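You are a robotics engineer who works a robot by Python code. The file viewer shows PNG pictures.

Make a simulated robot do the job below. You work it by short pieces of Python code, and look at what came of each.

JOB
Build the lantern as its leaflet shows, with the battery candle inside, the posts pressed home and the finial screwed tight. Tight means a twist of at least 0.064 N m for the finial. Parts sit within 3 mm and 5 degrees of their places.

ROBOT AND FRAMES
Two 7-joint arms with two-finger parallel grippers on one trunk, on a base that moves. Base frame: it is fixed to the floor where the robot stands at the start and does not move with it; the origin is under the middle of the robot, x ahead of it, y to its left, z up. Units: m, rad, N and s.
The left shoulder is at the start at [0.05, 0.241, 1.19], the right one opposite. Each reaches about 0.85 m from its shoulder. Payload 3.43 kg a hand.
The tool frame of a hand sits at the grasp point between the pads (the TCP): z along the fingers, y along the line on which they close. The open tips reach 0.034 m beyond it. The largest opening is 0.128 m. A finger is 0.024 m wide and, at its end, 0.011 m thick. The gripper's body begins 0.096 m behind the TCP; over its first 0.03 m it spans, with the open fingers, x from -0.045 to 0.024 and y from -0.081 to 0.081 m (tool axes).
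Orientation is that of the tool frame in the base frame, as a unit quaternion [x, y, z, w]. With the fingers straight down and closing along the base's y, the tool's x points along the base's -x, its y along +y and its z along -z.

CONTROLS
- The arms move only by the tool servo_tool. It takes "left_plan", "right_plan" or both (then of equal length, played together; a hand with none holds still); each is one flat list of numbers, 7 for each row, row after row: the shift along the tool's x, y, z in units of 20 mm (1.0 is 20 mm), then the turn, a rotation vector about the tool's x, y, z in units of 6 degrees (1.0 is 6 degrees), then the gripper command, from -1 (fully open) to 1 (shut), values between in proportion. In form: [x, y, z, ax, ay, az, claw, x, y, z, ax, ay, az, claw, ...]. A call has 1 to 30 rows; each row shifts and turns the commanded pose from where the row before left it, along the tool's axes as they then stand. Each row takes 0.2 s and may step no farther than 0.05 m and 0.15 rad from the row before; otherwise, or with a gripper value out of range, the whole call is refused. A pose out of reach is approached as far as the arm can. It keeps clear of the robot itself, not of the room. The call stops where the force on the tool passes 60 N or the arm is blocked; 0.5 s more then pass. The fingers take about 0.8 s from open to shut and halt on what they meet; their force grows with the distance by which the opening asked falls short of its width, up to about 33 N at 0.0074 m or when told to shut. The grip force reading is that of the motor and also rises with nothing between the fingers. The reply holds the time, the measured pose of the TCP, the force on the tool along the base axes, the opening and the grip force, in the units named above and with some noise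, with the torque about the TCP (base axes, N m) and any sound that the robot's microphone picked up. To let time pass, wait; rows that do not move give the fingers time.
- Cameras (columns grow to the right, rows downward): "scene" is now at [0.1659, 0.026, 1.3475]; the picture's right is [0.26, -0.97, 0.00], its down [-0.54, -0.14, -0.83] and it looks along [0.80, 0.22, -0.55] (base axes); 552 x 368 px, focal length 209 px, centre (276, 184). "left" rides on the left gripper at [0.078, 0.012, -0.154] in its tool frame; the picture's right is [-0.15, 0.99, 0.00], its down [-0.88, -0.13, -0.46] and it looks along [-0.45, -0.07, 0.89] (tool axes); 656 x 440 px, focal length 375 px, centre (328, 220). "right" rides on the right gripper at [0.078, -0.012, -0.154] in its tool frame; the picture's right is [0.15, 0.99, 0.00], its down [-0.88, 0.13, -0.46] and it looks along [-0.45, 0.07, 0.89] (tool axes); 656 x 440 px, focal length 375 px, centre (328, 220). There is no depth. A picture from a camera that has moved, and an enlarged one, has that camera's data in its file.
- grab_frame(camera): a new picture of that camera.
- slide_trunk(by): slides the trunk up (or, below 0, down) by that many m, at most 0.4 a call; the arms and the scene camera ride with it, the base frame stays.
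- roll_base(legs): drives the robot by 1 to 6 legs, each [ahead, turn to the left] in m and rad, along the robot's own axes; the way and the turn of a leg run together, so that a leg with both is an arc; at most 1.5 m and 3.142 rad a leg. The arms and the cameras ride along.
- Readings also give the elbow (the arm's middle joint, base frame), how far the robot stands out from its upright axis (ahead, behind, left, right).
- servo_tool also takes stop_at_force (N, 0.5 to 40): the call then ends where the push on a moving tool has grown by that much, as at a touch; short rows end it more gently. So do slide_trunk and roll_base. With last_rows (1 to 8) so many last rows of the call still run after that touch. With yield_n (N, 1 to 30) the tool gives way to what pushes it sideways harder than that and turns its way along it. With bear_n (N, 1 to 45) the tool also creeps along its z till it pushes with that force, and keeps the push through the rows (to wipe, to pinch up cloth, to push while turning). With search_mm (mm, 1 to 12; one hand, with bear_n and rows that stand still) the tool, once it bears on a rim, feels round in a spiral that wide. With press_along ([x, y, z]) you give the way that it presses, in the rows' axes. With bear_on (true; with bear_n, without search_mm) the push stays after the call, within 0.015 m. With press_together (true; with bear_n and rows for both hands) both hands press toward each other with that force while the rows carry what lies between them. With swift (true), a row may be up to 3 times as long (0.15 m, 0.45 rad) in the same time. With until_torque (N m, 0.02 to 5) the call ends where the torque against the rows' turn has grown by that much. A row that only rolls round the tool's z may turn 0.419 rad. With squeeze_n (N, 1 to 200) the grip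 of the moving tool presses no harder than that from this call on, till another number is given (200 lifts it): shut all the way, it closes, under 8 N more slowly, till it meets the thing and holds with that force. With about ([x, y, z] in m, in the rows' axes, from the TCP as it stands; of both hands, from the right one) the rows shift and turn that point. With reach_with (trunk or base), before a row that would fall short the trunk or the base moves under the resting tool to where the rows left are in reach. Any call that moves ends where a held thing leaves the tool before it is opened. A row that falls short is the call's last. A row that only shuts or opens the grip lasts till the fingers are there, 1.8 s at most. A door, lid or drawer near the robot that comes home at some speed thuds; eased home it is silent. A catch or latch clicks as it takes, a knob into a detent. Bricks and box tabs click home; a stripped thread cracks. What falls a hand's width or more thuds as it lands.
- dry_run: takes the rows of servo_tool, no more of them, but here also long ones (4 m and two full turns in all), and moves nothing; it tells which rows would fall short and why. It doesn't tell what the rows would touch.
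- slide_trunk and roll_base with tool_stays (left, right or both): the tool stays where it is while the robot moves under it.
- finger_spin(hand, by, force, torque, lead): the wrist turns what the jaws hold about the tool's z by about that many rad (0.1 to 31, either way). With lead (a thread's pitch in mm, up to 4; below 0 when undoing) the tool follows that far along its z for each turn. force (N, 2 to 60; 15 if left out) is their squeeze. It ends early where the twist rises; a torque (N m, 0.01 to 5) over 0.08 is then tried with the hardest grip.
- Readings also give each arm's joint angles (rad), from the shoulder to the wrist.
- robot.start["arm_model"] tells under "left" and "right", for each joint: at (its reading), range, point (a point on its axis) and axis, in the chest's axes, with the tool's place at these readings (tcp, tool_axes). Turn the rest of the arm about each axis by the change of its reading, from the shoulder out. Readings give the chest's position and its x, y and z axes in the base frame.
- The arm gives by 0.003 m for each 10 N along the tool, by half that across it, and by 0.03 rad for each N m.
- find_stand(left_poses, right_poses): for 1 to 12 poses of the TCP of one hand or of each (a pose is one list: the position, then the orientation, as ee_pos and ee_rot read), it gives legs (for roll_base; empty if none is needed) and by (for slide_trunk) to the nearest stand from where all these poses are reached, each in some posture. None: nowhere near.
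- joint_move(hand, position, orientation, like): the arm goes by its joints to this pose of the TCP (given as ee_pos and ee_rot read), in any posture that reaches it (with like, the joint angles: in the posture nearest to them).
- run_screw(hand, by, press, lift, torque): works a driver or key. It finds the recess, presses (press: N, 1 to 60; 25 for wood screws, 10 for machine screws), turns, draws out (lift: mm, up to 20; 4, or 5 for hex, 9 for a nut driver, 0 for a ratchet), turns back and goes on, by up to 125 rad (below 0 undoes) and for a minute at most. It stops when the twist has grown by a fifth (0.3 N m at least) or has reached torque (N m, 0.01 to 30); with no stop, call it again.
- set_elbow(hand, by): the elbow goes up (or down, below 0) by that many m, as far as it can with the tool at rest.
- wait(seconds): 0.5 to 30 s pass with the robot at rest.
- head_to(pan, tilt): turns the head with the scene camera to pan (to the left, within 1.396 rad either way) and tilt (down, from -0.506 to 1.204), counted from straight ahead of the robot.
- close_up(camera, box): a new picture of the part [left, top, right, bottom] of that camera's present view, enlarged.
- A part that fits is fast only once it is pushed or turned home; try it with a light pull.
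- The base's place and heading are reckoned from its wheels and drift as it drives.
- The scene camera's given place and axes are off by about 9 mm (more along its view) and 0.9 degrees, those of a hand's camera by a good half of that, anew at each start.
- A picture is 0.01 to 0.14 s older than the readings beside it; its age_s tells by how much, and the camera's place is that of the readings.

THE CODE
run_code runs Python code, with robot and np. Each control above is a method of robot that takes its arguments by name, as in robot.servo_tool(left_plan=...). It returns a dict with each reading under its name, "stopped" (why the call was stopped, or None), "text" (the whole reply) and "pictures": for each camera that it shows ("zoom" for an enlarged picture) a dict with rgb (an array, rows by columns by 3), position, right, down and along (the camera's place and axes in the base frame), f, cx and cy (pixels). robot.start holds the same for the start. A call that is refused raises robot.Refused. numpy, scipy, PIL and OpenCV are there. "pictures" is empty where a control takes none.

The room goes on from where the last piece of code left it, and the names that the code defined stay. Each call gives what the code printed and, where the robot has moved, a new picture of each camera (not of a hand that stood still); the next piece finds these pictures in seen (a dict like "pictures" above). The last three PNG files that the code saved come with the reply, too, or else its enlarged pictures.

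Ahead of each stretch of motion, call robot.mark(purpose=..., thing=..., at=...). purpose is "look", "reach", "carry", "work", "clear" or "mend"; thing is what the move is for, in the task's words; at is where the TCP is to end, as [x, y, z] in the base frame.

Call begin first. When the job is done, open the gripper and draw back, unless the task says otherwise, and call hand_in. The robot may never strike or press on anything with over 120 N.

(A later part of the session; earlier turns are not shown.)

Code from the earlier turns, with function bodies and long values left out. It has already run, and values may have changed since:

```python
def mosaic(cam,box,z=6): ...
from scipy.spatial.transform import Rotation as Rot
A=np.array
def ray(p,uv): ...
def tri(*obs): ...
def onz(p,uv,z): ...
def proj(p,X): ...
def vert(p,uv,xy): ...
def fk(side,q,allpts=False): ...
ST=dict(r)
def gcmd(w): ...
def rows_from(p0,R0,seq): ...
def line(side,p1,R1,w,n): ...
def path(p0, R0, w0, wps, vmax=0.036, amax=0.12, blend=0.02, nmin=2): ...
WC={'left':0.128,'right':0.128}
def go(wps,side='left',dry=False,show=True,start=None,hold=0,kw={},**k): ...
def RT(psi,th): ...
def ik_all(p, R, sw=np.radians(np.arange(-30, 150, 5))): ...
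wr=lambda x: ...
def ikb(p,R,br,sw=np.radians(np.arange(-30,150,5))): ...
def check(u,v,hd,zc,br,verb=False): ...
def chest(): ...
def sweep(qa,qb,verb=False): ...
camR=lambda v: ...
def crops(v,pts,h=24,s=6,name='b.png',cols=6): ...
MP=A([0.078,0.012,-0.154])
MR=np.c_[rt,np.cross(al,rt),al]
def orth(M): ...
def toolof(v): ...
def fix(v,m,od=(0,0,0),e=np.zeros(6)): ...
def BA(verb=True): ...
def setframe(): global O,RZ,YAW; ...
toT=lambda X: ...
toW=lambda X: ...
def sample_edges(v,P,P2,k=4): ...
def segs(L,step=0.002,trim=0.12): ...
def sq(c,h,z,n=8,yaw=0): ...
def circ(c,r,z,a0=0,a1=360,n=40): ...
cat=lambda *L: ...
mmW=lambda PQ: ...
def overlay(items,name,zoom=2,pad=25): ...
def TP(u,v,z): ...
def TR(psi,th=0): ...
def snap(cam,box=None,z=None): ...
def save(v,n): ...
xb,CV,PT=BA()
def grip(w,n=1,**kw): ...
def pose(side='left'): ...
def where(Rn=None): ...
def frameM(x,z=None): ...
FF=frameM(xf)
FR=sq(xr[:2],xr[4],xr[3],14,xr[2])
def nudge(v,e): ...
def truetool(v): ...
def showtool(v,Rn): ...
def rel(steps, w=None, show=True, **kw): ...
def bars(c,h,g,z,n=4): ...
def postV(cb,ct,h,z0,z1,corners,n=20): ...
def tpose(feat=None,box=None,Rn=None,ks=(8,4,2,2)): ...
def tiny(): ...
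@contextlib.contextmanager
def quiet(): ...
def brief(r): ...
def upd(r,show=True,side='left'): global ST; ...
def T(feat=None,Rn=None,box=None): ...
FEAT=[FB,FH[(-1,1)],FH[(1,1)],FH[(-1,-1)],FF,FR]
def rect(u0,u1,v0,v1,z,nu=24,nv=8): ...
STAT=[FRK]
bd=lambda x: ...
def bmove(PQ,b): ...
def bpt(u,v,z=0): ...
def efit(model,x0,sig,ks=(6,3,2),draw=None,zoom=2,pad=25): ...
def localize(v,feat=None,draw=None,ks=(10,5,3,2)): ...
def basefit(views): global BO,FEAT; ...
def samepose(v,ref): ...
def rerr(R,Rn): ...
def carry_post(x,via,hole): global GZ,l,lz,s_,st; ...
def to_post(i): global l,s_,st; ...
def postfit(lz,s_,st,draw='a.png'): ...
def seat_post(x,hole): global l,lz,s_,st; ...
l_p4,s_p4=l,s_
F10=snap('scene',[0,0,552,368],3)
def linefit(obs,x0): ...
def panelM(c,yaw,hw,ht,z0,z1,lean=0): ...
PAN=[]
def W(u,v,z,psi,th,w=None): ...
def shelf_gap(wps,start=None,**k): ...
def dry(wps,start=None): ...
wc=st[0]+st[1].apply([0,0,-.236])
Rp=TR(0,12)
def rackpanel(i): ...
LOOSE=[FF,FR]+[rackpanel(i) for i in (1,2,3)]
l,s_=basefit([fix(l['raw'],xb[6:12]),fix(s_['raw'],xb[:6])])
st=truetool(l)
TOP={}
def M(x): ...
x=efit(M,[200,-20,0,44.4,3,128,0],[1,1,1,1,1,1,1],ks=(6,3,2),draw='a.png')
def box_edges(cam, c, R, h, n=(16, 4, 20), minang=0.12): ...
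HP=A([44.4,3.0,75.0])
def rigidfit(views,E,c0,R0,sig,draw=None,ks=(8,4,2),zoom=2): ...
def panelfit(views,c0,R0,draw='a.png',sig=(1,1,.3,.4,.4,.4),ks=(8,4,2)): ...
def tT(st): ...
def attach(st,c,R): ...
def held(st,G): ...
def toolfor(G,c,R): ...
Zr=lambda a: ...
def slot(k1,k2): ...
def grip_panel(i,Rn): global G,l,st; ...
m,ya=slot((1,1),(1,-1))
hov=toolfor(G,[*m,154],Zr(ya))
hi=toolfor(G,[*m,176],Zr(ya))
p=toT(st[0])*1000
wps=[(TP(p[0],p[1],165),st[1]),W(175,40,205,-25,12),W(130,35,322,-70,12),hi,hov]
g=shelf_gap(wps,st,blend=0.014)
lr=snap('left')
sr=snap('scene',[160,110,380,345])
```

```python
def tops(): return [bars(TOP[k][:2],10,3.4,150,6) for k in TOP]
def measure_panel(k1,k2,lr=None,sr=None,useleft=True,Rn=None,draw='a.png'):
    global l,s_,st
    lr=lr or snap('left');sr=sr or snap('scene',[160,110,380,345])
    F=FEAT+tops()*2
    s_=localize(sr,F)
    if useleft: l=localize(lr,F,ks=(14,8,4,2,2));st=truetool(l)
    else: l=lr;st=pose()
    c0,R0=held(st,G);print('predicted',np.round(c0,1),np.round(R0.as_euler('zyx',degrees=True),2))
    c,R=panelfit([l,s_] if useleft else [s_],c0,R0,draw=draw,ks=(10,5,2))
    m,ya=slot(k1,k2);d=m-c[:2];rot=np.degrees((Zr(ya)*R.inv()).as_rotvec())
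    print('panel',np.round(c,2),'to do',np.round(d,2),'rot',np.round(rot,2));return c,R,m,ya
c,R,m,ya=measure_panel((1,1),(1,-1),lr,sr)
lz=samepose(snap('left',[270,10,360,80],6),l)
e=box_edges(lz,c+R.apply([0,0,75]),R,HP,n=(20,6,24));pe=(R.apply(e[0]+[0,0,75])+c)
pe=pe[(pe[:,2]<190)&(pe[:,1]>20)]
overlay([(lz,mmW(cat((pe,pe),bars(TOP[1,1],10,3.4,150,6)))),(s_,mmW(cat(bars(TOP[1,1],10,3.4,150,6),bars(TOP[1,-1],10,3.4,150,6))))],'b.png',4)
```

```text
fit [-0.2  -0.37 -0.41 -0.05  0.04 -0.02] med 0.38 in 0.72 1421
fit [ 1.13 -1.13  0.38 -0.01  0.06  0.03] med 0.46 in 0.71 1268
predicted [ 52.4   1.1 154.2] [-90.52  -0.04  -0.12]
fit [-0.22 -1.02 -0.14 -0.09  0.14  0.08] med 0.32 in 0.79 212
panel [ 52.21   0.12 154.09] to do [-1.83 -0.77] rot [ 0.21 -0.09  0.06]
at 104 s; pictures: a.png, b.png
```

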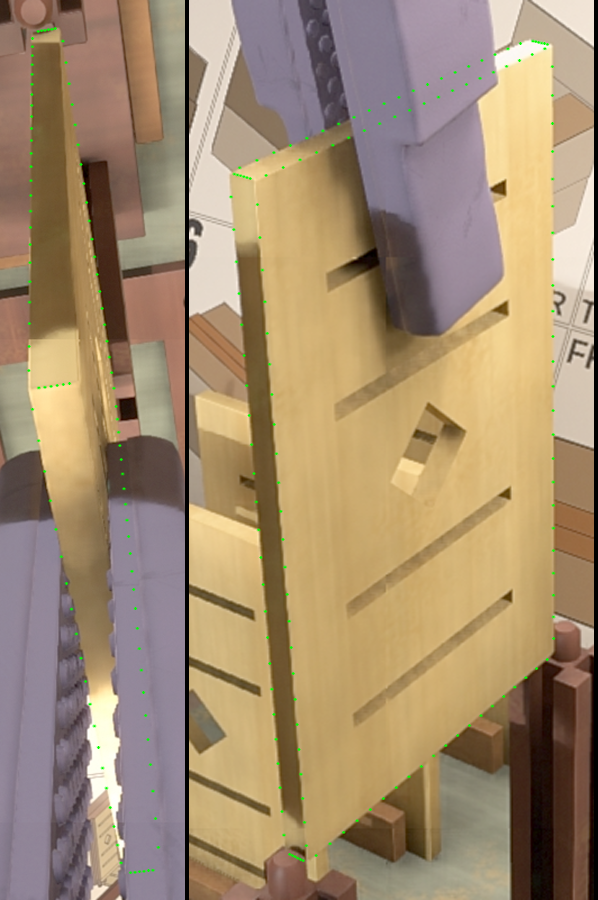

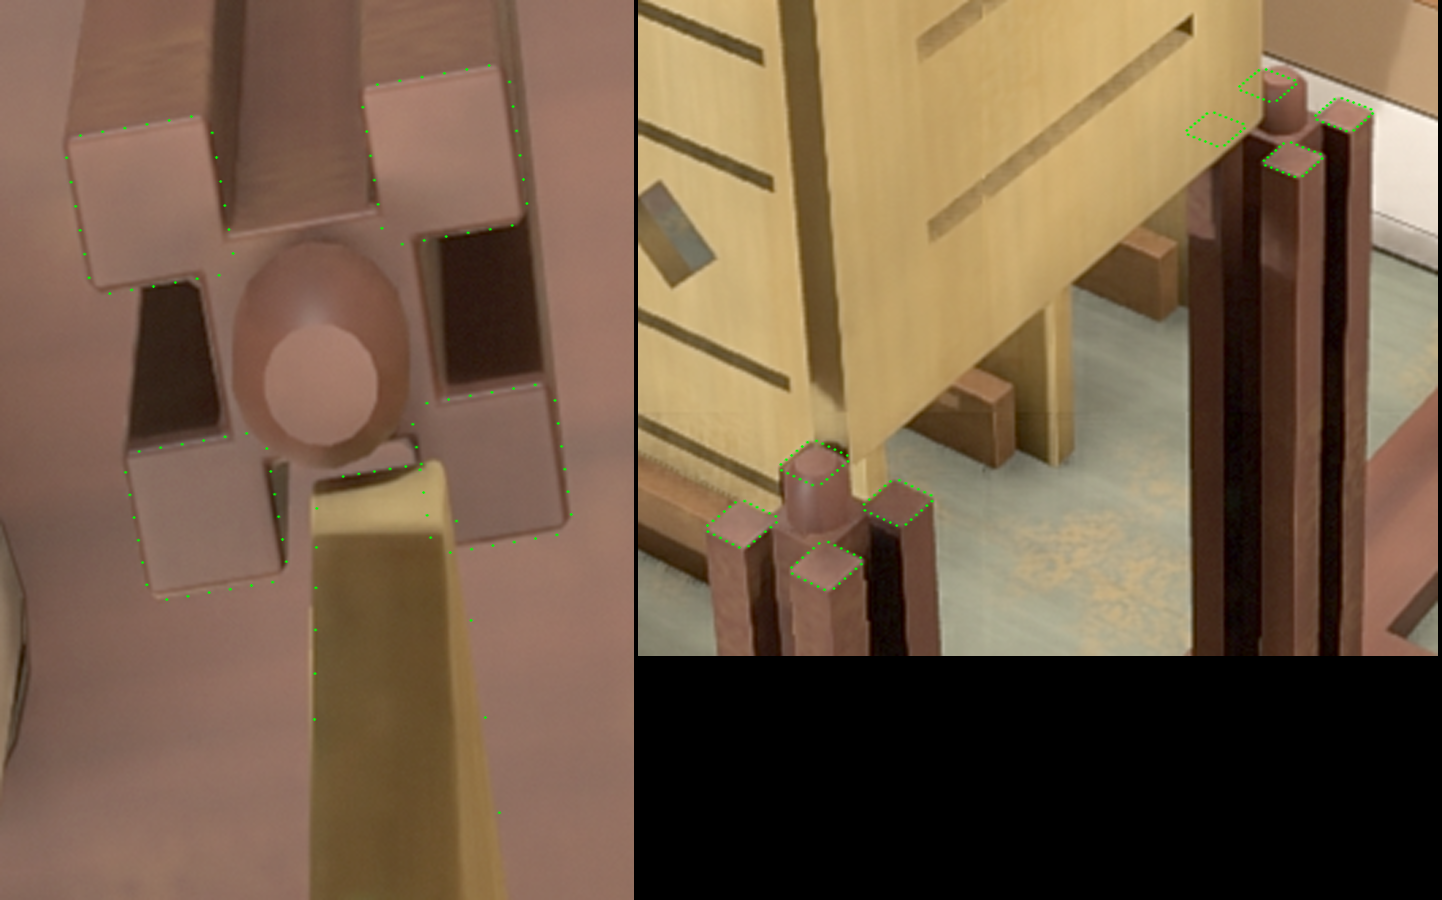

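```python
def delta(c,R,c1,R1,st_=None):
    # tool step (mm, deg) that takes the held part from (c,R) to (c1,R1)
    p=tT(st_ or st)[0];D=R1*R.inv();return np.r_[A(c1)+D.apply(p-c)-p,np.degrees(D.as_rotvec())]
G=attach(st,c,R)
d=delta(c,R,[*m,c[2]-1],Zr(ya));print(d)
robot.mark(purpose='carry',thing='panel',at=toolfor(G,[*m,0],Zr(ya))[0].tolist())
r=rel([d,(0,0,-1.2),(0,0,-1.5),(0,0,-1.5),(0,0,-2),(0,0,-3),(0,0,-4)],stop_at_force=3)
c,R,m,ya=measure_panel((1,1),(1,-1))
lz=samepose(snap('left',[270,10,360,80],6),l);save(lz,'b.png')
```

```text
[-2.0694 -1.2941 -0.9721  0.2069 -0.0917  0.0588]
t 105.6 stop None T [ 50.    6.6 285.5] F [0.4, -0.4, -1.0] M [-0.02, -0.01, 0.02] w 0.0053 gf 32.6 []
fit [-0.14 -0.27 -0.33 -0.05  0.04 -0.01] med 0.41 in 0.71 1454
fit [ 0.76 -0.71 -0.27  0.14  0.03  0.07] med 0.48 in 0.71 1226
predicted [ 50.6  -0.1 140.3] [-90.4   -0.08   0.46]
fit [-0.03 -0.35 -0.15 -0.12  0.01 -0.02] med 0.38 in 0.73 211
panel [ 50.54  -0.44 140.12] to do [-0.16 -0.21] rot [-0.34  0.07  0.03]
at 106 s; pictures: scene, left, a.png, b.png
```

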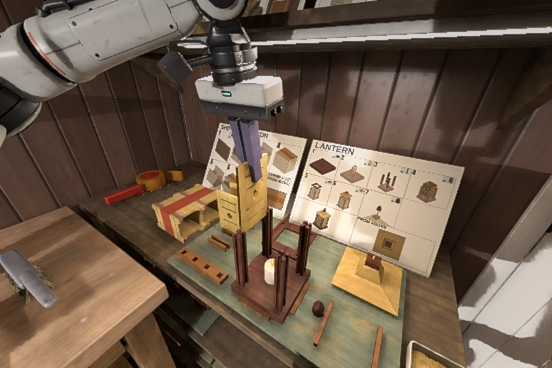

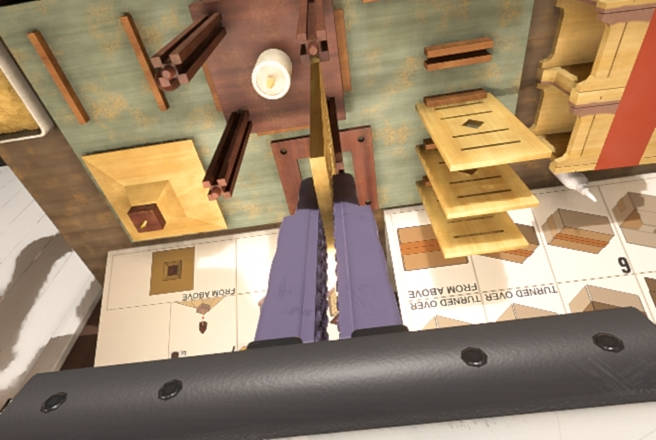

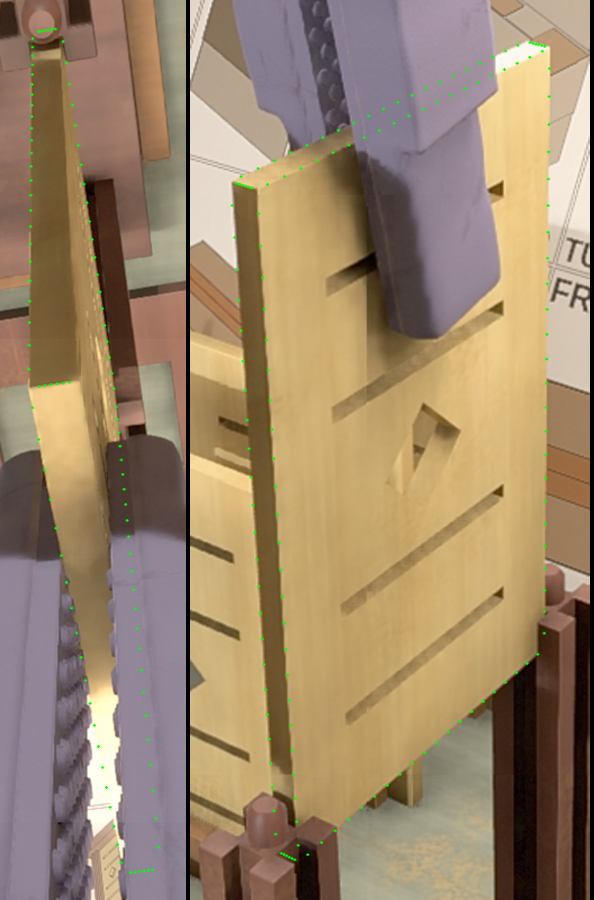

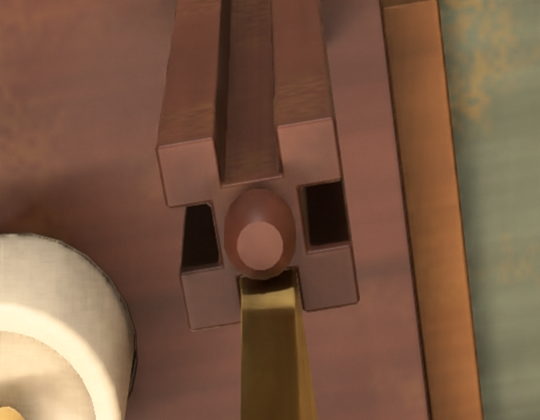

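```python
def slide_down(c,R,m,ya,f=0.6):
    d=delta(c,R,[*m,c[2]],Zr(ya))*f;n=24;s=(c[2]-4)/n
    steps=[np.r_[0,0,-s,0,0,0]+(d/4 if i<4 else 0) for i in range(n)]+[(0,0,-2.5),(0,0,-2),(0,0,-1.5),(0,0,-1.5),(0,0,-1)]
    z0=ST['left_ee_pos'][2];r=rel(steps,stop_at_force=7);print('bottom about',c[2]-(z0-r['left_ee_pos'][2])*1000);return r
r=slide_down(c,R,m,ya)
c,R,m,ya=measure_panel((1,1),(1,-1))
```

```text
t 112.6 stop stopped in row 29 (left hand): the force on the tool changed by as much as was asked; the commanded pose now lies on the row's line, as far along as the tool got T [ 51.8   6.9 147. ] F [-1.7, 1.5, 0.4] M [0.05, 0.06, -0.05] w 0.0053 gf 32.8 []
bottom about 1.6191272924702105
fit [-0.19  0.18 -0.66 -0.09  0.03 -0.02] med 0.47 in 0.7 1452
fit [ 0.82  0.14 -0.06 -0.02  0.04 -0.08] med 0.58 in 0.6 1108
predicted [50.8 -0.9 -0.1] [-90.53  -0.2    0.02]
fit [ 0.06  2.2  -0.02 -0.06  0.07  0.55] med 0.41 in 0.69 156
panel [50.9   1.25 -0.09] to do [-0.52 -1.9 ] rot [ 0.04  0.13 -0.41]
at 113 s; pictures: scene, left, a.png
```

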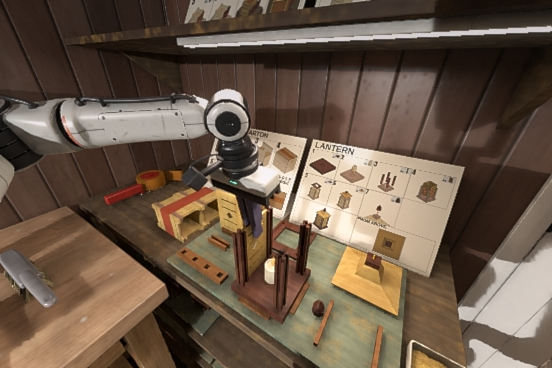

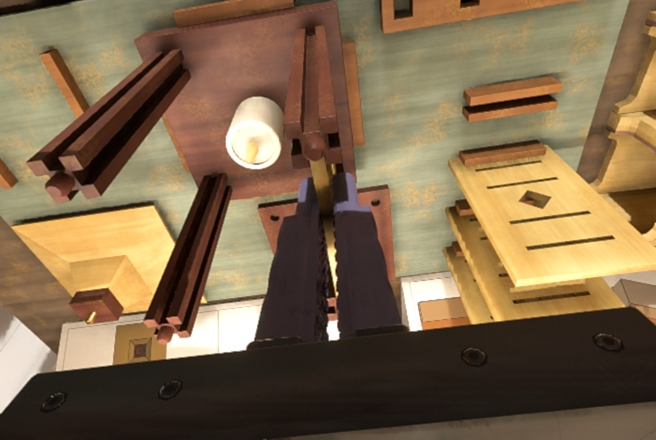

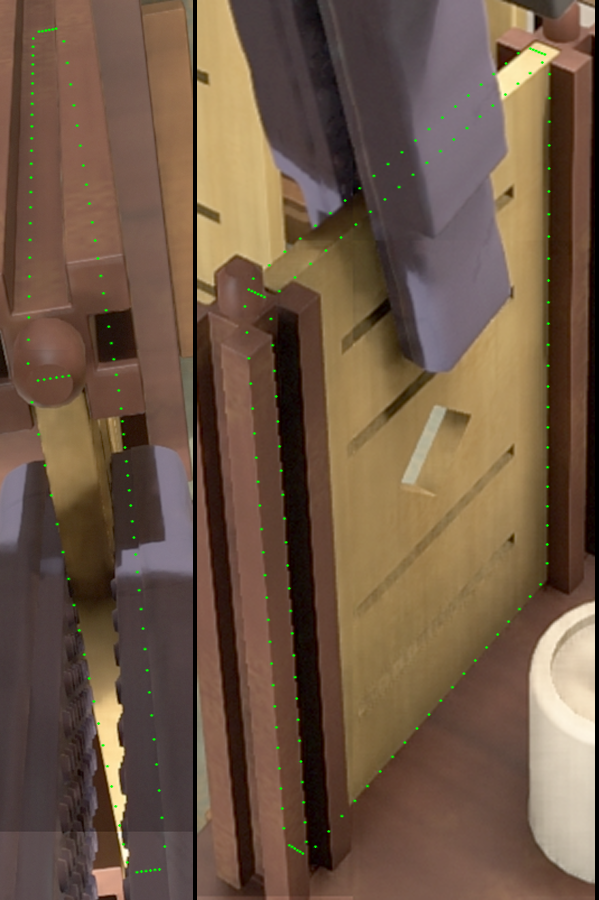

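```python
def refit_tops(views):
    for k in TOP:
        with quiet(): x=efit(lambda x:[(w,mmW(bars(x,10,3.45,150,6))) for w in views],TOP[k][:2],[.5,.5],ks=(4,2,2))
        print(k,np.round(x,2),np.round(x-TOP[k][:2],2),end='; ');TOP[k]=np.r_[x,150]
    print()
def to_panel(i,u,z,th,via,rest):
    global st,l,s_,LOOSE
    robot.mark(purpose='clear',thing='panel',at=(st[0]+[0,0,0.05]).tolist())
    grip(0.024)
    with quiet(): st,l=T(FEAT+tops())
    p=toT(st[0])*1000;v=PAN[i][1]
    wps=[(TP(p[0],p[1],200),st[1])]+via+[W(u,v,z+48,0,th),W(u,v,z,0,th)]
    g=shelf_gap(wps,st,blend=0.018);print('gap',g);assert g>8
    robot.mark(purpose='reach',thing='panel',at=TP(u,v,z).tolist())
    go(wps,start=st,blend=0.018,vmax=0.03);where(TR(0,th))
    LOOSE=[FF,FR]+[rackpanel(j) for j in rest]
    l,s_=basefit([snap('left'),snap('scene',[160,160,380,345])]);st=truetool(l);showtool(l,TR(0,th))
    refit_tops([s_])
    c,R=panelfit([l,s_],A([PAN[i][0],PAN[i][1],-22.1]),Zr(0));print(c,ST['left_joint angles'])
to_panel(1,195,125,12,[W(125,-15,198,-50,12)],(2,3))
```

```text
t 113.4 stop None T [ 50.9   5.9 146.5] F [-0.9, 0.3, -0.9] M [0.01, 0.01, -0.02] w 0.024 gf 0.1 ['left_mean force: [-0.52, 1.15, 0.77]']
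gap 11
t 117.6 stop None T [196.3 -75.8 125.3] F [-0.8, 0.6, -0.3] M [0.01, -0.02, 0.03] w 0.024 gf 0.0 []
cam [196.7 -77.1 125.1] [-0.1   0.1   0.27]  ee [196.3 -75.8 125.3] [-0.11  0.15  0.18]  fk [196.  -74.4 124.1] [-0.07  0.05  0.21] chest z 1.1862
fit [ 0.3  -0.2  -0.43] med 0.24 in 0.73 81
true tool [193.  -78.1 124.7] [-0.12  0.12  0.2 ]
(-1, -1) [-50.39 -50.28] [-0.04 -0.29]; (-1, 1) [-49.51  49.76] [ 0.2  -0.74]; (1, -1) [ 49.82 -51.18] [-0.22 -0.45]; (1, 1) [50.81 48.95] [ 0.1  -0.48]; 
fit [ 0.04  0.22  0.6  -0.   -0.05  0.02] med 0.33 in 0.76 229
[199.8484 -75.7861 -21.5007] [2.007, 0.871, -2.004, 1.332, 1.665, -1.625, 1.939]
at 118 s; pictures: scene, left, a.png
```

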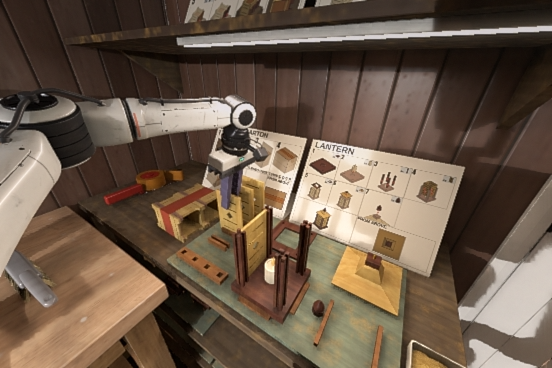

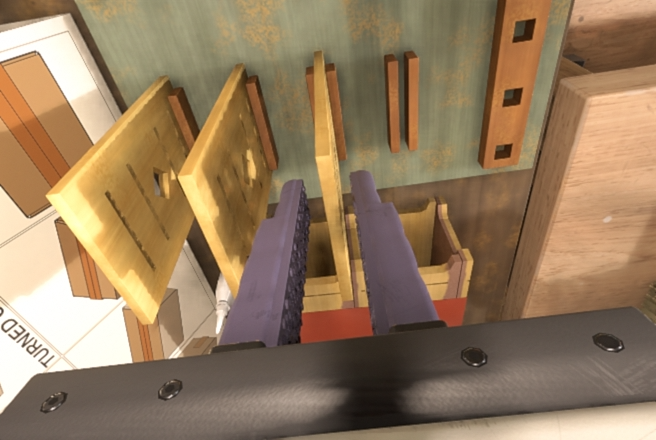

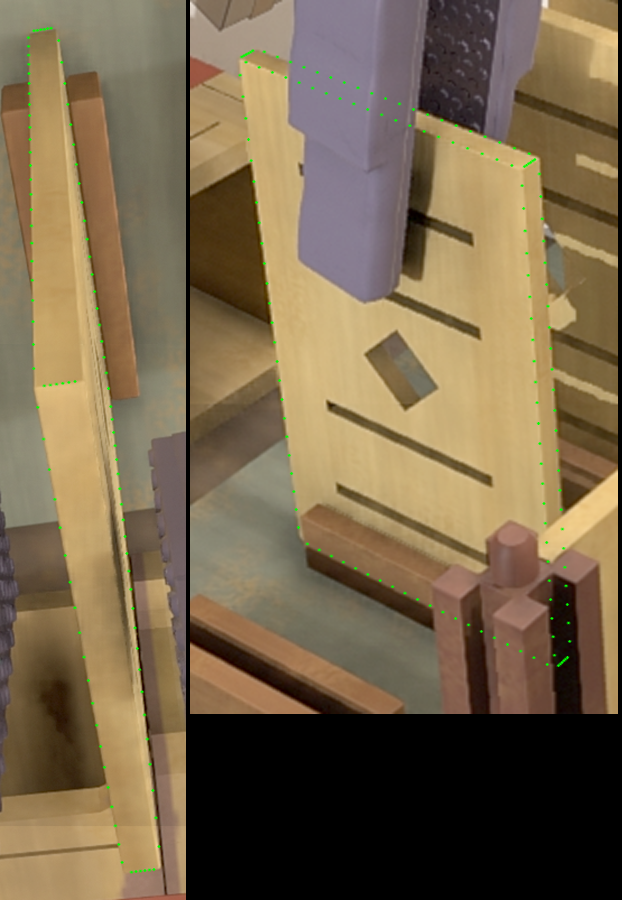

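```python
DT=A([0.0014,0.0,0])
def truetool(v):
    R=orth(camR(v))@Rot.from_rotvec(xb[9:12]).as_matrix().T;p=A(v['position'])-R@xb[6:9];R=R@MR.T
    return p-R@(MP+DT),Rot.from_matrix(R)
grip_panel(1,Rp)
m,ya=slot((-1,1),(-1,-1));print(m,ya)
hov=toolfor(G,[*m,156],Zr(ya));hi=toolfor(G,[*m,178],Zr(ya));p=toT(st[0])*1000
wps=[(TP(p[0],p[1],163),st[1]),W(190,-10,172,0,12),W(175,40,205,-25,12),W(130,35,326,-75,12),hi,hov]
g=shelf_gap(wps,st,blend=0.014);print('gap',g);assert g>8
robot.mark(purpose='carry',thing='panel',at=hov[0].tolist())
go(wps,start=st,blend=0.014,vmax=0.028);where(TR(-90,12))
c,R,m,ya=measure_panel((-1,1),(-1,-1))
lz=samepose(snap('left',[270,10,360,80],6),l);overlay([(lz,mmW(bars(TOP[-1,1],10,3.45,150,6)))],'b.png',2,60)
```

```text
t 118.5 stop None T [196.8 -74.2 123.3] F [-0.1, 0.2, -0.1] M [0.02, 0.01, -0.01] w 0.0047 gf 32.9 []
true tool [194.2 -76.1 125.1] [-0.07  0.18  0.15]
grasp [ 24.6324   0.2509 145.2021]
[-49.9502  -0.264 ] -90.50254762227077
gap 24
t 123.8 stop None T [-48.6   8.4 304. ] F [0.2, -0.7, -0.5] M [0.02, 0.01, -0.03] w 0.0047 gf 32.8 []
cam [-50.    7.6 302.7] [ 0.32 -0.16 -0.57]  ee [-48.6   8.4 304. ] [ 0.28 -0.1  -0.52]  fk [-49.5   9.1 302.3] [ 0.29 -0.07 -0.6 ] chest z 1.1863
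fit [-0.08 -0.74 -0.34 -0.02  0.04  0.02] med 0.38 in 0.72 1389
fit [ 0.15 -0.58  0.49  0.08  0.15  0.08] med 0.43 in 0.72 1182
predicted [-49.8   0.9 156.1] [-90.65  -0.1    0.24]
fit [-0.06 -0.48  0.04  0.   -0.07  0.  ] med 0.25 in 0.86 206
panel [-49.87   0.41 156.19] to do [-0.08 -0.68] rot [-0.25  0.17  0.14]
at 124 s; pictures: scene, left, a.png, b.png
```

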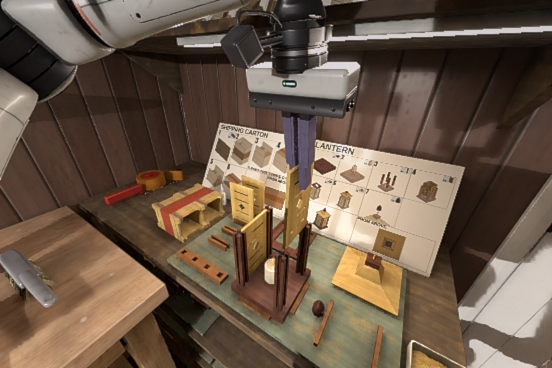

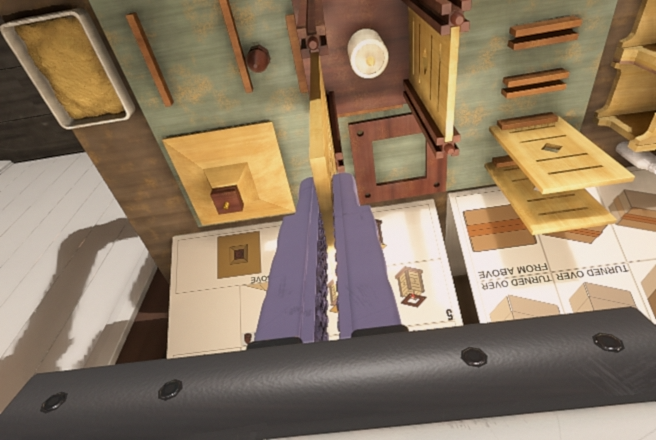

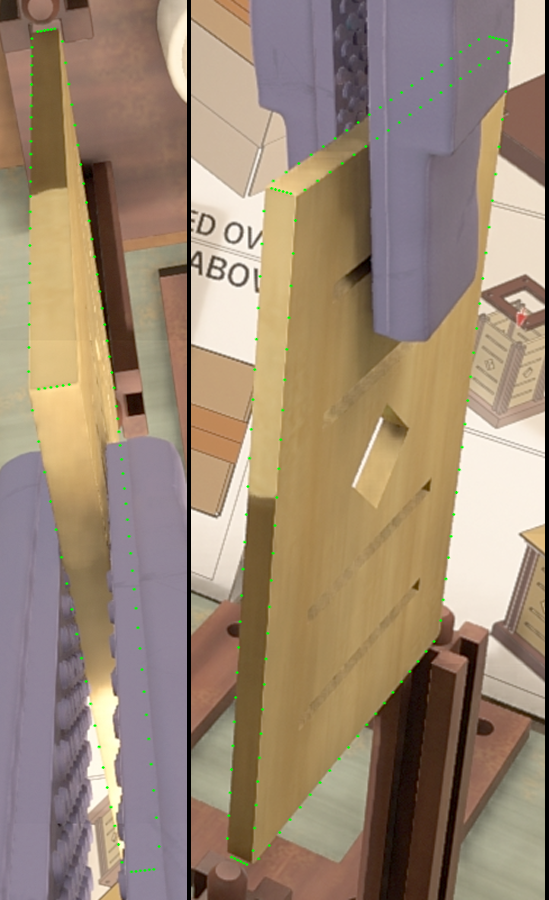

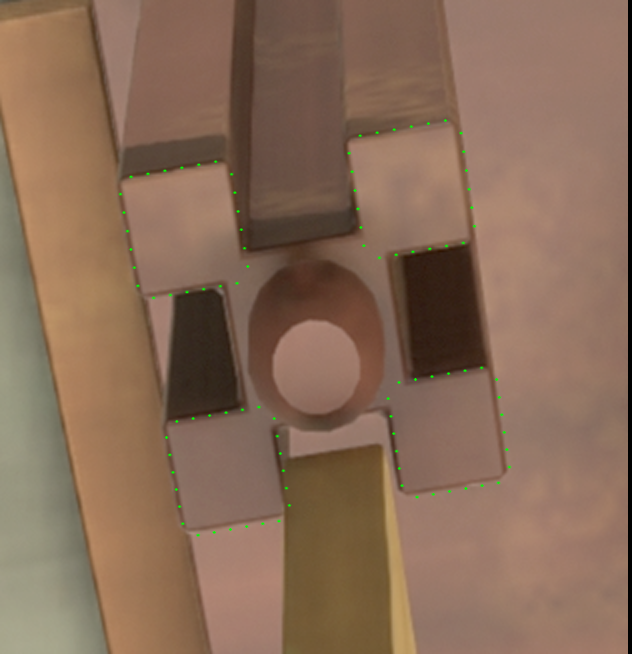

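```python
def enter(c,R,m,ya,f=0.5,extra=(0,0)):
    global G
    G=attach(st,c,R);rv=(Zr(ya)*R.inv()).as_rotvec()*[f,f,1]
    d=delta(c,R,[m[0]+extra[0],m[1]+extra[1],c[2]-1],Rot.from_rotvec(rv)*R);print(d)
    robot.mark(purpose='carry',thing='panel',at=toolfor(G,[*m,0],Zr(ya))[0].tolist())
    return rel([d,(0,0,-max(0.5,c[2]-153)),(0,0,-1.5),(0,0,-1.5),(0,0,-2),(0,0,-3),(0,0,-4)],stop_at_force=3)
r=enter(c,R,m,ya,extra=(-0.15,0))
c,R,m,ya=measure_panel((-1,1),(-1,-1))
if not r['stopped'] and c[2]<143:
    r=slide_down(c,R,m,ya)
    with quiet(): st,l=T(FEAT+tops())
    print(held(st,G)[0]);save(snap('scene',[215,170,335,335]),'b.png')
```

```text
[-0.0327 -0.3614 -1.012  -0.1233  0.084   0.1409]
t 125.7 stop None T [-48.5   7.8 287.7] F [-0.5, -0.5, -0.8] M [0.02, -0.01, -0.02] w 0.0047 gf 33.3 []
fit [-0.16 -0.74 -0.31 -0.02  0.05  0.01] med 0.38 in 0.7 1406
fit [ 1.09 -1.27 -0.44  0.06  0.04 -0.  ] med 0.45 in 0.72 1161
predicted [-50.    0.1 140. ] [-90.62  -0.24   0.28]
fit [ 0.    0.16 -0.2   0.07 -0.   -0.01] med 0.41 in 0.75 202
panel [-50.02   0.22 139.79] to do [ 0.07 -0.48] rot [-0.35  0.24  0.13]
t 132.9 stop stopped in row 29 (left hand): the force on the tool changed by as much as was asked; the commanded pose now lies on the row's line, as far along as the tool got T [-49.7   8.5 147. ] F [1.2, 0.6, 0.0] M [-0.05, -0.03, 0.1] w 0.0047 gf 33.3 []
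bottom about -0.9128303006162355
[-49.9806   0.6953   0.0344]
at 133 s; pictures: scene, left, a.png, b.png
```

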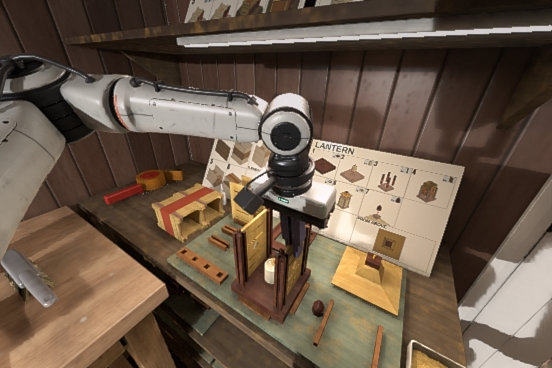

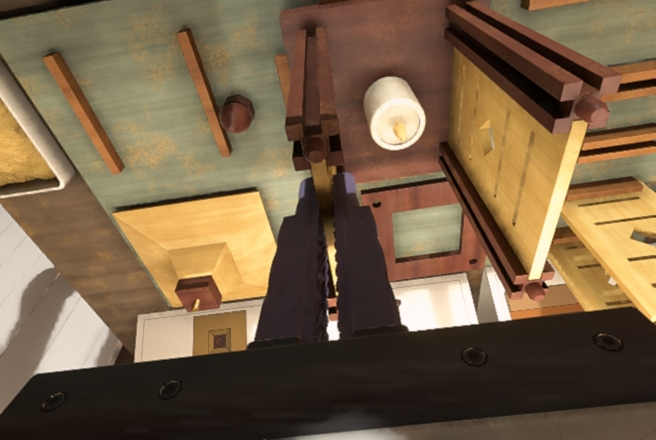

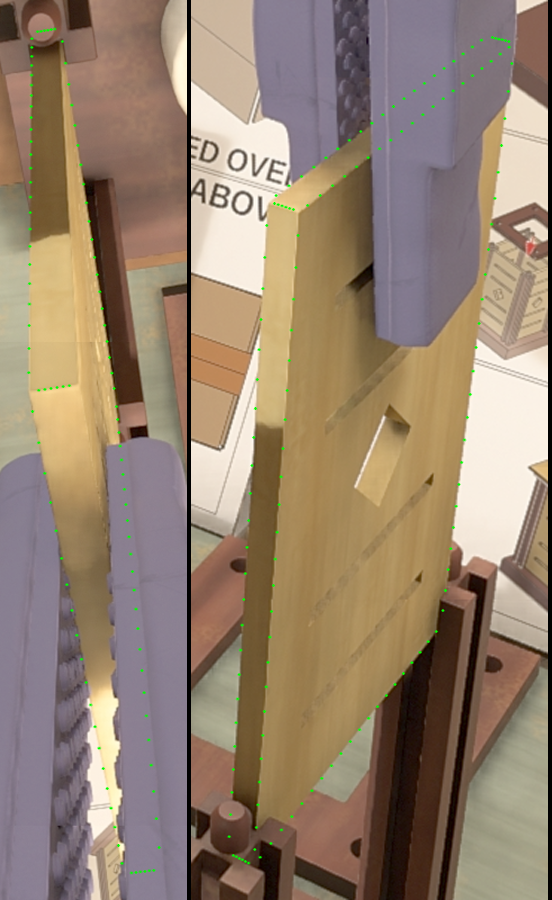

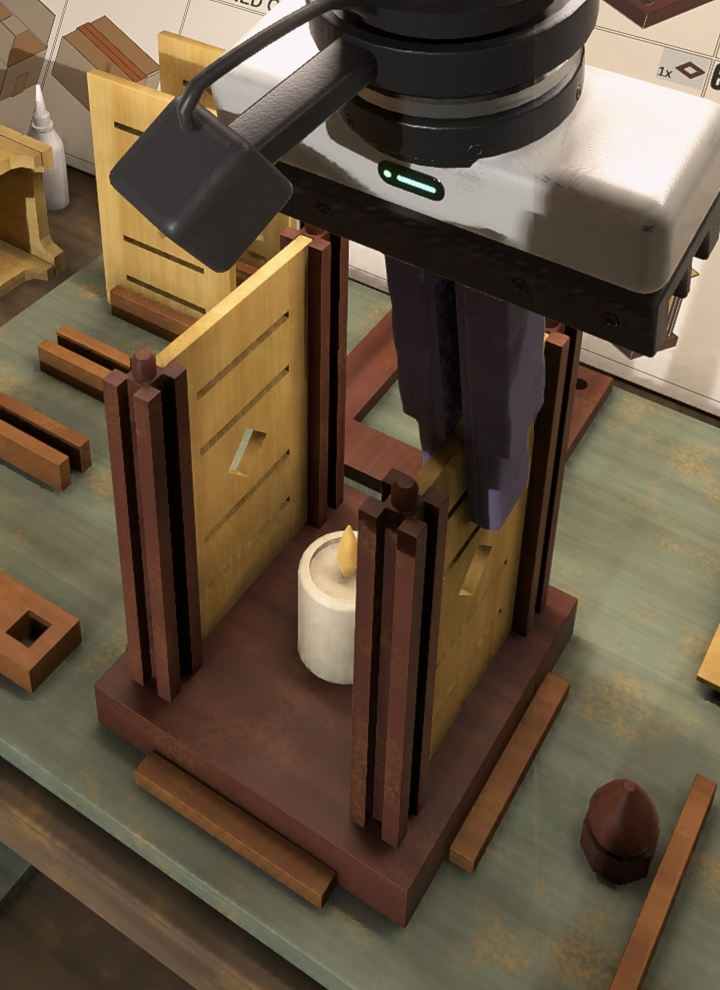

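```python
to_panel(2,200,125,0,[W(105,-5,202,-60,10),W(160,-70,180,-25,4)],(3,))
```

```text
t 133.6 stop None T [-50.5   9.2 146.3] F [-0.1, 0.6, -0.1] M [0.03, 0.02, 0.03] w 0.0242 gf 0.0 ['left_mean force: [0.58, -0.54, 0.51]']
gap 5
Traceback (most recent call last):
  File "code62", line 1, in <module>
    to_panel(2,200,125,0,[W(105,-5,202,-60,10),W(160,-70,180,-25,4)],(3,))
    ~~~~~~~~^^^^^^^^^^^^^^^^^^^^^^^^^^^^^^^^^^^^^^^^^^^^^^^^^^^^^^^^^^^^^^
  File "code59", line 13, in to_panel
    g=shelf_gap(wps,st,blend=0.018);print('gap',g);assert g>8
                                                          ^^^
AssertionError
at 134 s; pictures: scene, left, 1345_zoom.png, 1346_zoom.png, 1347_zoom.png
```

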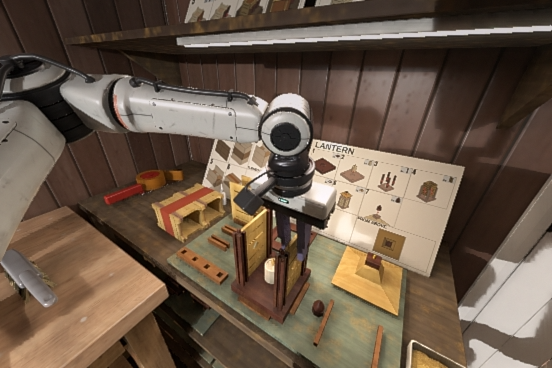

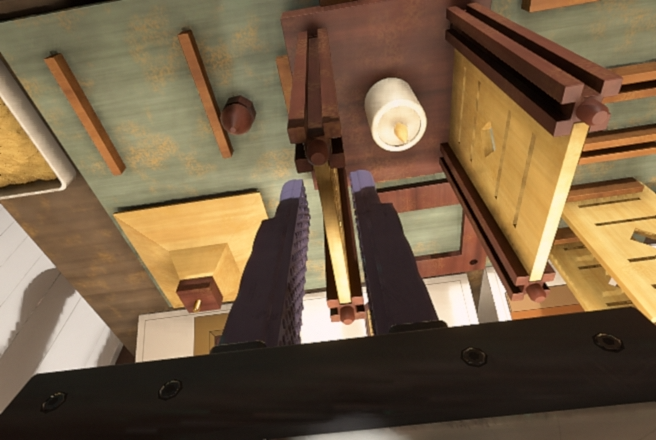

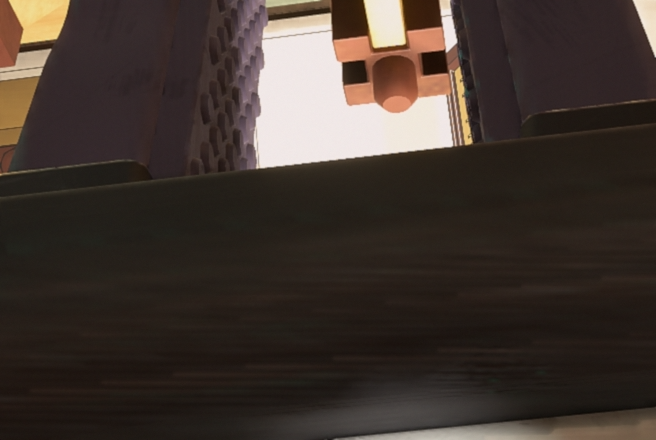

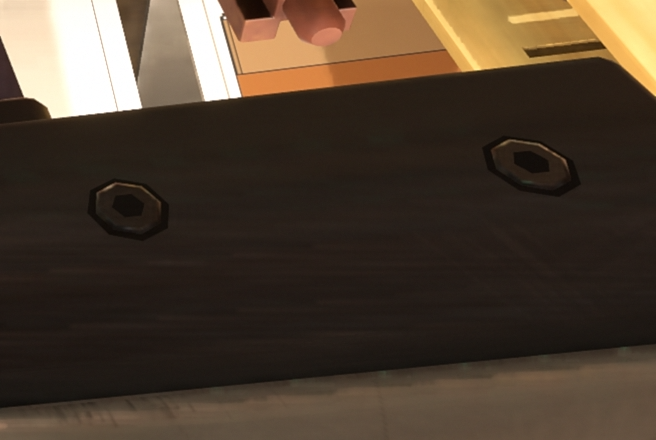

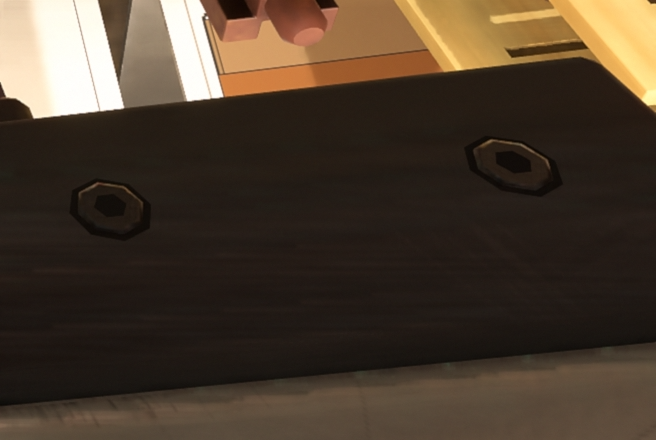

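```python
def to_panel(i,u,z,th,via,rest,lift=200):
    global st,l,s_,LOOSE
    v=PAN[i][1]
    mk=lambda:[(TP(*toT(st[0])[:2]*1000,lift),st[1])]+via+[W(u,v,z+48,0,th),W(u,v,z,0,th)]
    g=shelf_gap(mk(),st,blend=0.018);print('gap',g);assert g>8
    if WC['left']<0.02:
        robot.mark(purpose='clear',thing='panel',at=(st[0]+[0,0,0.05]).tolist())
        grip(0.024)
        with quiet(): st,l=T(FEAT+tops())
    robot.mark(purpose='reach',thing='panel',at=TP(u,v,z).tolist())
    go(mk(),start=st,blend=0.018,vmax=0.03);where(TR(0,th))
    LOOSE=[FF,FR]+[rackpanel(j) for j in rest]
    if th>30: return
    l,s_=basefit([snap('left'),snap('scene',[160,160,380,345])]);st=truetool(l);showtool(l,TR(0,th))
    refit_tops([s_])
    c,R=panelfit([l,s_],A([PAN[i][0],PAN[i][1],-22.1]),Zr(0));print(c,ST['left_joint angles'])
to_panel(2,200,125,0,[W(100,0,200,-65,11),W(150,-45,176,-35,6)],(3,))
```

```text
gap 13
t 138.0 stop None T [ 202.  -130.7  124.8] F [-1.2, -0.1, 0.3] M [-0.01, 0.01, 0.0] w 0.0242 gf 0.1 []
cam [ 202.1 -130.8  124.8] [-0.36  0.21  0.06]  ee [ 202.  -130.7  124.8] [-0.21  0.24 -0.09]  fk [ 202.4 -129.   123.7] [-0.31  0.17 -0.02] chest z 1.186
fit [ 0.3  -0.13 -0.44] med 0.17 in 0.8 75
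true tool [ 201.  -132.8  124.7] [-0.39  0.22 -0.  ]
(-1, -1) [-50.51 -50.29] [-0.12 -0.01]; (-1, 1) [-49.46  49.76] [0.05 0.  ]; (1, -1) [ 49.89 -51.32] [ 0.06 -0.13]; (1, 1) [50.82 48.87] [ 0.01 -0.08]; 
fit [ 0.28 -0.27  0.44 -0.13 -0.1  -0.02] med 0.33 in 0.75 224
[ 200.2097 -132.2156  -21.6556] [1.925, 0.703, -2.039, 0.845, 1.927, -1.574, 1.621]
at 138 s; pictures: scene, left, a.png
```

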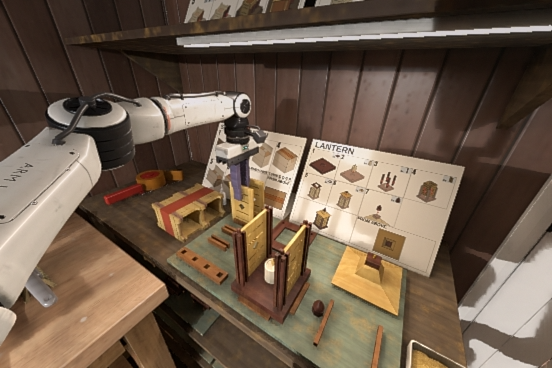

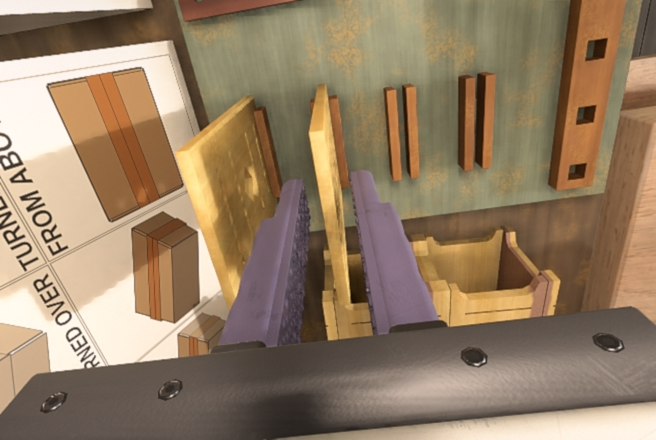

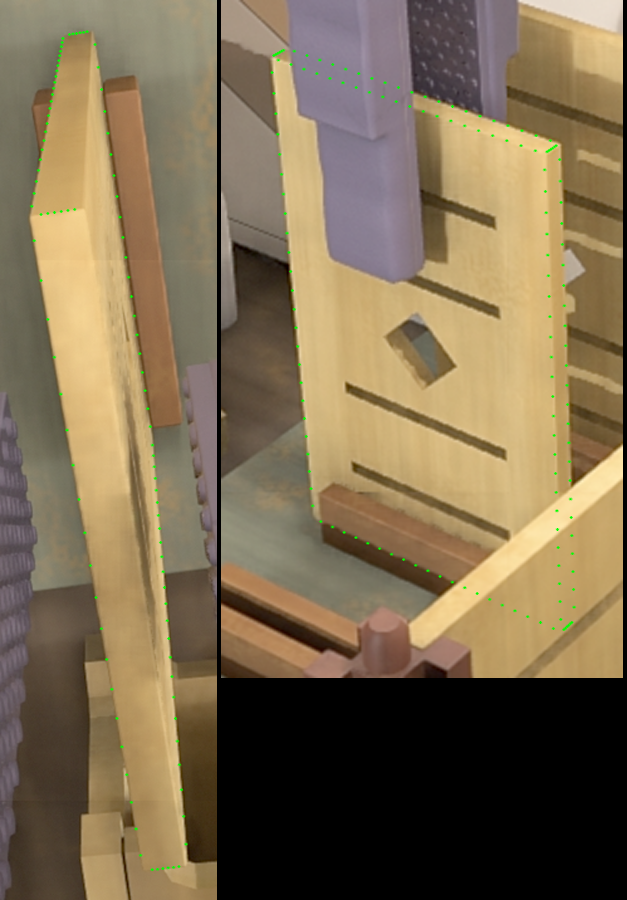

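```python
grip_panel(2,TR(0,0))
m,ya=slot((-1,1),(1,1));print(m,ya)
hov=toolfor(G,[*m,156],Zr(ya));hi=toolfor(G,[*m,178],Zr(ya));p=toT(st[0])*1000
wps=[(TP(p[0],p[1],163),st[1]),W(185,52,176,0,0),W(135,55,327,0,0),hi,hov]
g=shelf_gap(wps,st,blend=0.014);print('gap',g);assert g>8
robot.mark(purpose='carry',thing='panel',at=hov[0].tolist())
go(wps,start=st,blend=0.014,vmax=0.028);where(TR(0,0))
c,R,m,ya=measure_panel((-1,1),(1,1))
lz=samepose(snap('left',[270,40,360,120],6),l);overlay([(lz,mmW(bars(TOP[-1,1],10,3.45,150,6)))],'b.png',2,60)
```

```text
t 138.7 stop None T [ 202.8 -128.7  125. ] F [0.2, 0.1, -0.2] M [0.01, -0.05, 0.02] w 0.0047 gf 32.9 []
true tool [ 203.9 -131.8  124.4] [-0.02 -0.15  0.68]
grasp [  4.3336  -0.0239 146.463 ]
[ 0.6809 49.3143] -0.5070157867128927
gap 3
Traceback (most recent call last):
  File "code64", line 5, in <module>
    g=shelf_gap(wps,st,blend=0.014);print('gap',g);assert g>8
                                                          ^^^
AssertionError
at 139 s; pictures: scene, left, 1394_zoom.png, 1395_zoom.png, 1396_zoom.png
```

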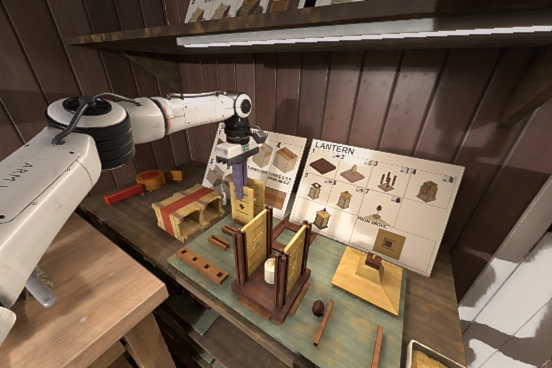

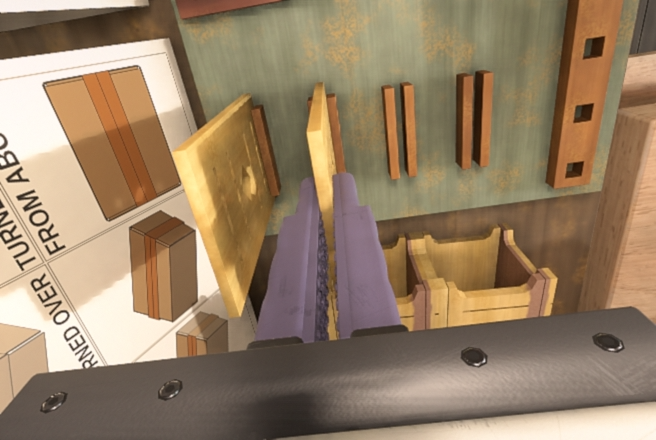

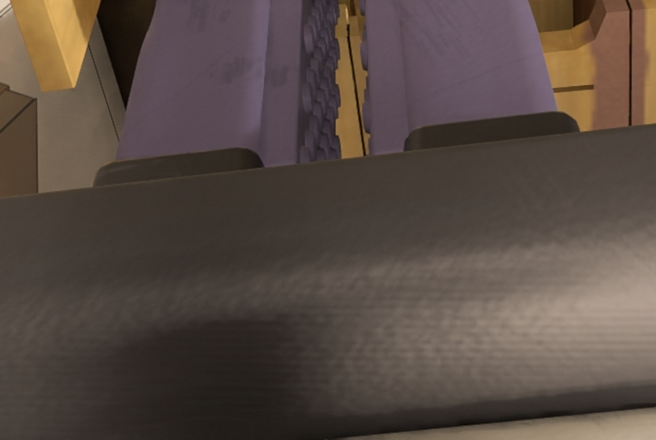

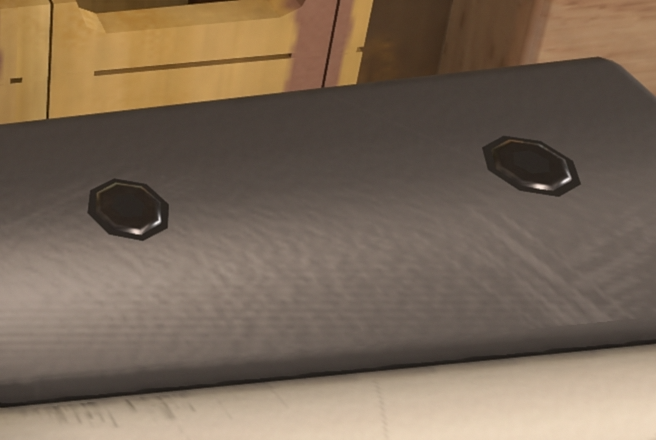

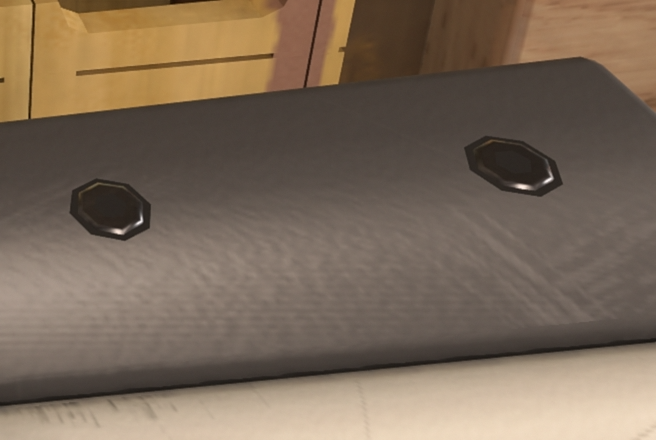

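```python
def shelf_gap(wps,start=None,**k):
    p0,R0=start or pose();seq=path(p0,R0,0,[(w[0],w[1],0) for w in wps],vmax=0.01,amax=0.04,**k);g=[]
    for p,R,_ in seq:
        for off,rv,rz in [((0,0,-.236),53,46),((.085,.012,-.165),30,30),((0,.058,-.135),28,28),((0,-.058,-.135),28,28)]:
            q=toT(p+R.apply(off))*1000
            g.append(min(max(q[1]-rv+46,495-q[2]-rz),max(q[1]-rv+66,476-q[2]-rz)))
    return round(min(g))
where(TR(0,0))
l=localize(nudge(snap('left'),[-2,-2.2,0,0,0,0]),ks=(6,4,2),draw='c.png');st=truetool(l);showtool(l,TR(0,0))
s_=localize(snap('scene',[160,160,380,345]))
c,R=panelfit([l,s_],A([200,-132,-22.0]),Zr(0));G=attach(st,c,R);print(G[0])
hov=toolfor(G,[*m,156],Zr(ya));hi=toolfor(G,[*m,175],Zr(ya));p=toT(st[0])*1000
wps=[(TP(p[0],p[1],163),st[1]),W(185,54,176,0,0),W(135,58,324,0,0),hi,hov]
g=shelf_gap(wps,st,blend=0.014);print('gap',g);assert g>8
robot.mark(purpose='carry',thing='panel',at=hov[0].tolist())
go(wps,start=st,blend=0.014,vmax=0.028);where(TR(0,0))
c,R,m,ya=measure_panel((-1,1),(1,1))
lz=samepose(snap('left',[270,40,360,120],6),l);overlay([(lz,mmW(bars(TOP[-1,1],10,3.45,150,6)))],'b.png',2,60)
```

```text
cam [ 202.1 -129.3  124.4] [ 0.   -0.18  0.08]  ee [ 202.8 -128.7  125. ] [-0.13 -0.22  0.03]  fk [ 202.1 -128.   124.1] [-0.07 -0.19  0.02] chest z 1.186
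fit [ 0.24 -0.69 -0.16 -0.02 -0.03 -0.08] med 0.41 in 0.7 270
true tool [ 201.4 -132.1  124.3] [-0.02 -0.21 -0.  ]
fit [-0.14 -0.76 -0.23 -0.02  0.04  0.01] med 0.28 in 0.76 627
fit [ 0.32 -0.16  0.21 -0.02 -0.1  -0.07] med 0.43 in 0.71 206
[  1.6516   0.0406 146.1099]
gap 11
t 143.5 stop None T [  2.4  50.5 304.1] F [0.0, 0.4, 0.0] M [0.03, 0.02, 0.01] w 0.0048 gf 33.4 []
cam [  2.8  50.  303.9] [ 0.22  0.11 -0.37]  ee [  2.4  50.5 304.1] [ 0.23 -0.02 -0.43]  fk [  2.5  52.2 303.4] [ 0.24 -0.   -0.4 ] chest z 1.1864
fit [-0.02 -0.77 -0.28 -0.02  0.05 -0.01] med 0.32 in 0.77 1134
fit [-2.28 -2.56  0.05  0.08 -0.    0.1 ] med 0.52 in 0.64 1073
predicted [ -0.3  48.9 157.8] [-0.33  0.21  0.31]
fit [ 0.06  0.02 -0.5  -0.07 -0.02  0.16] med 0.46 in 0.68 233
panel [ -0.23  48.9  157.35] to do [0.91 0.41] rot [-0.23 -0.19 -0.33]
at 143 s; pictures: scene, left, c.png, a.png, b.png
```

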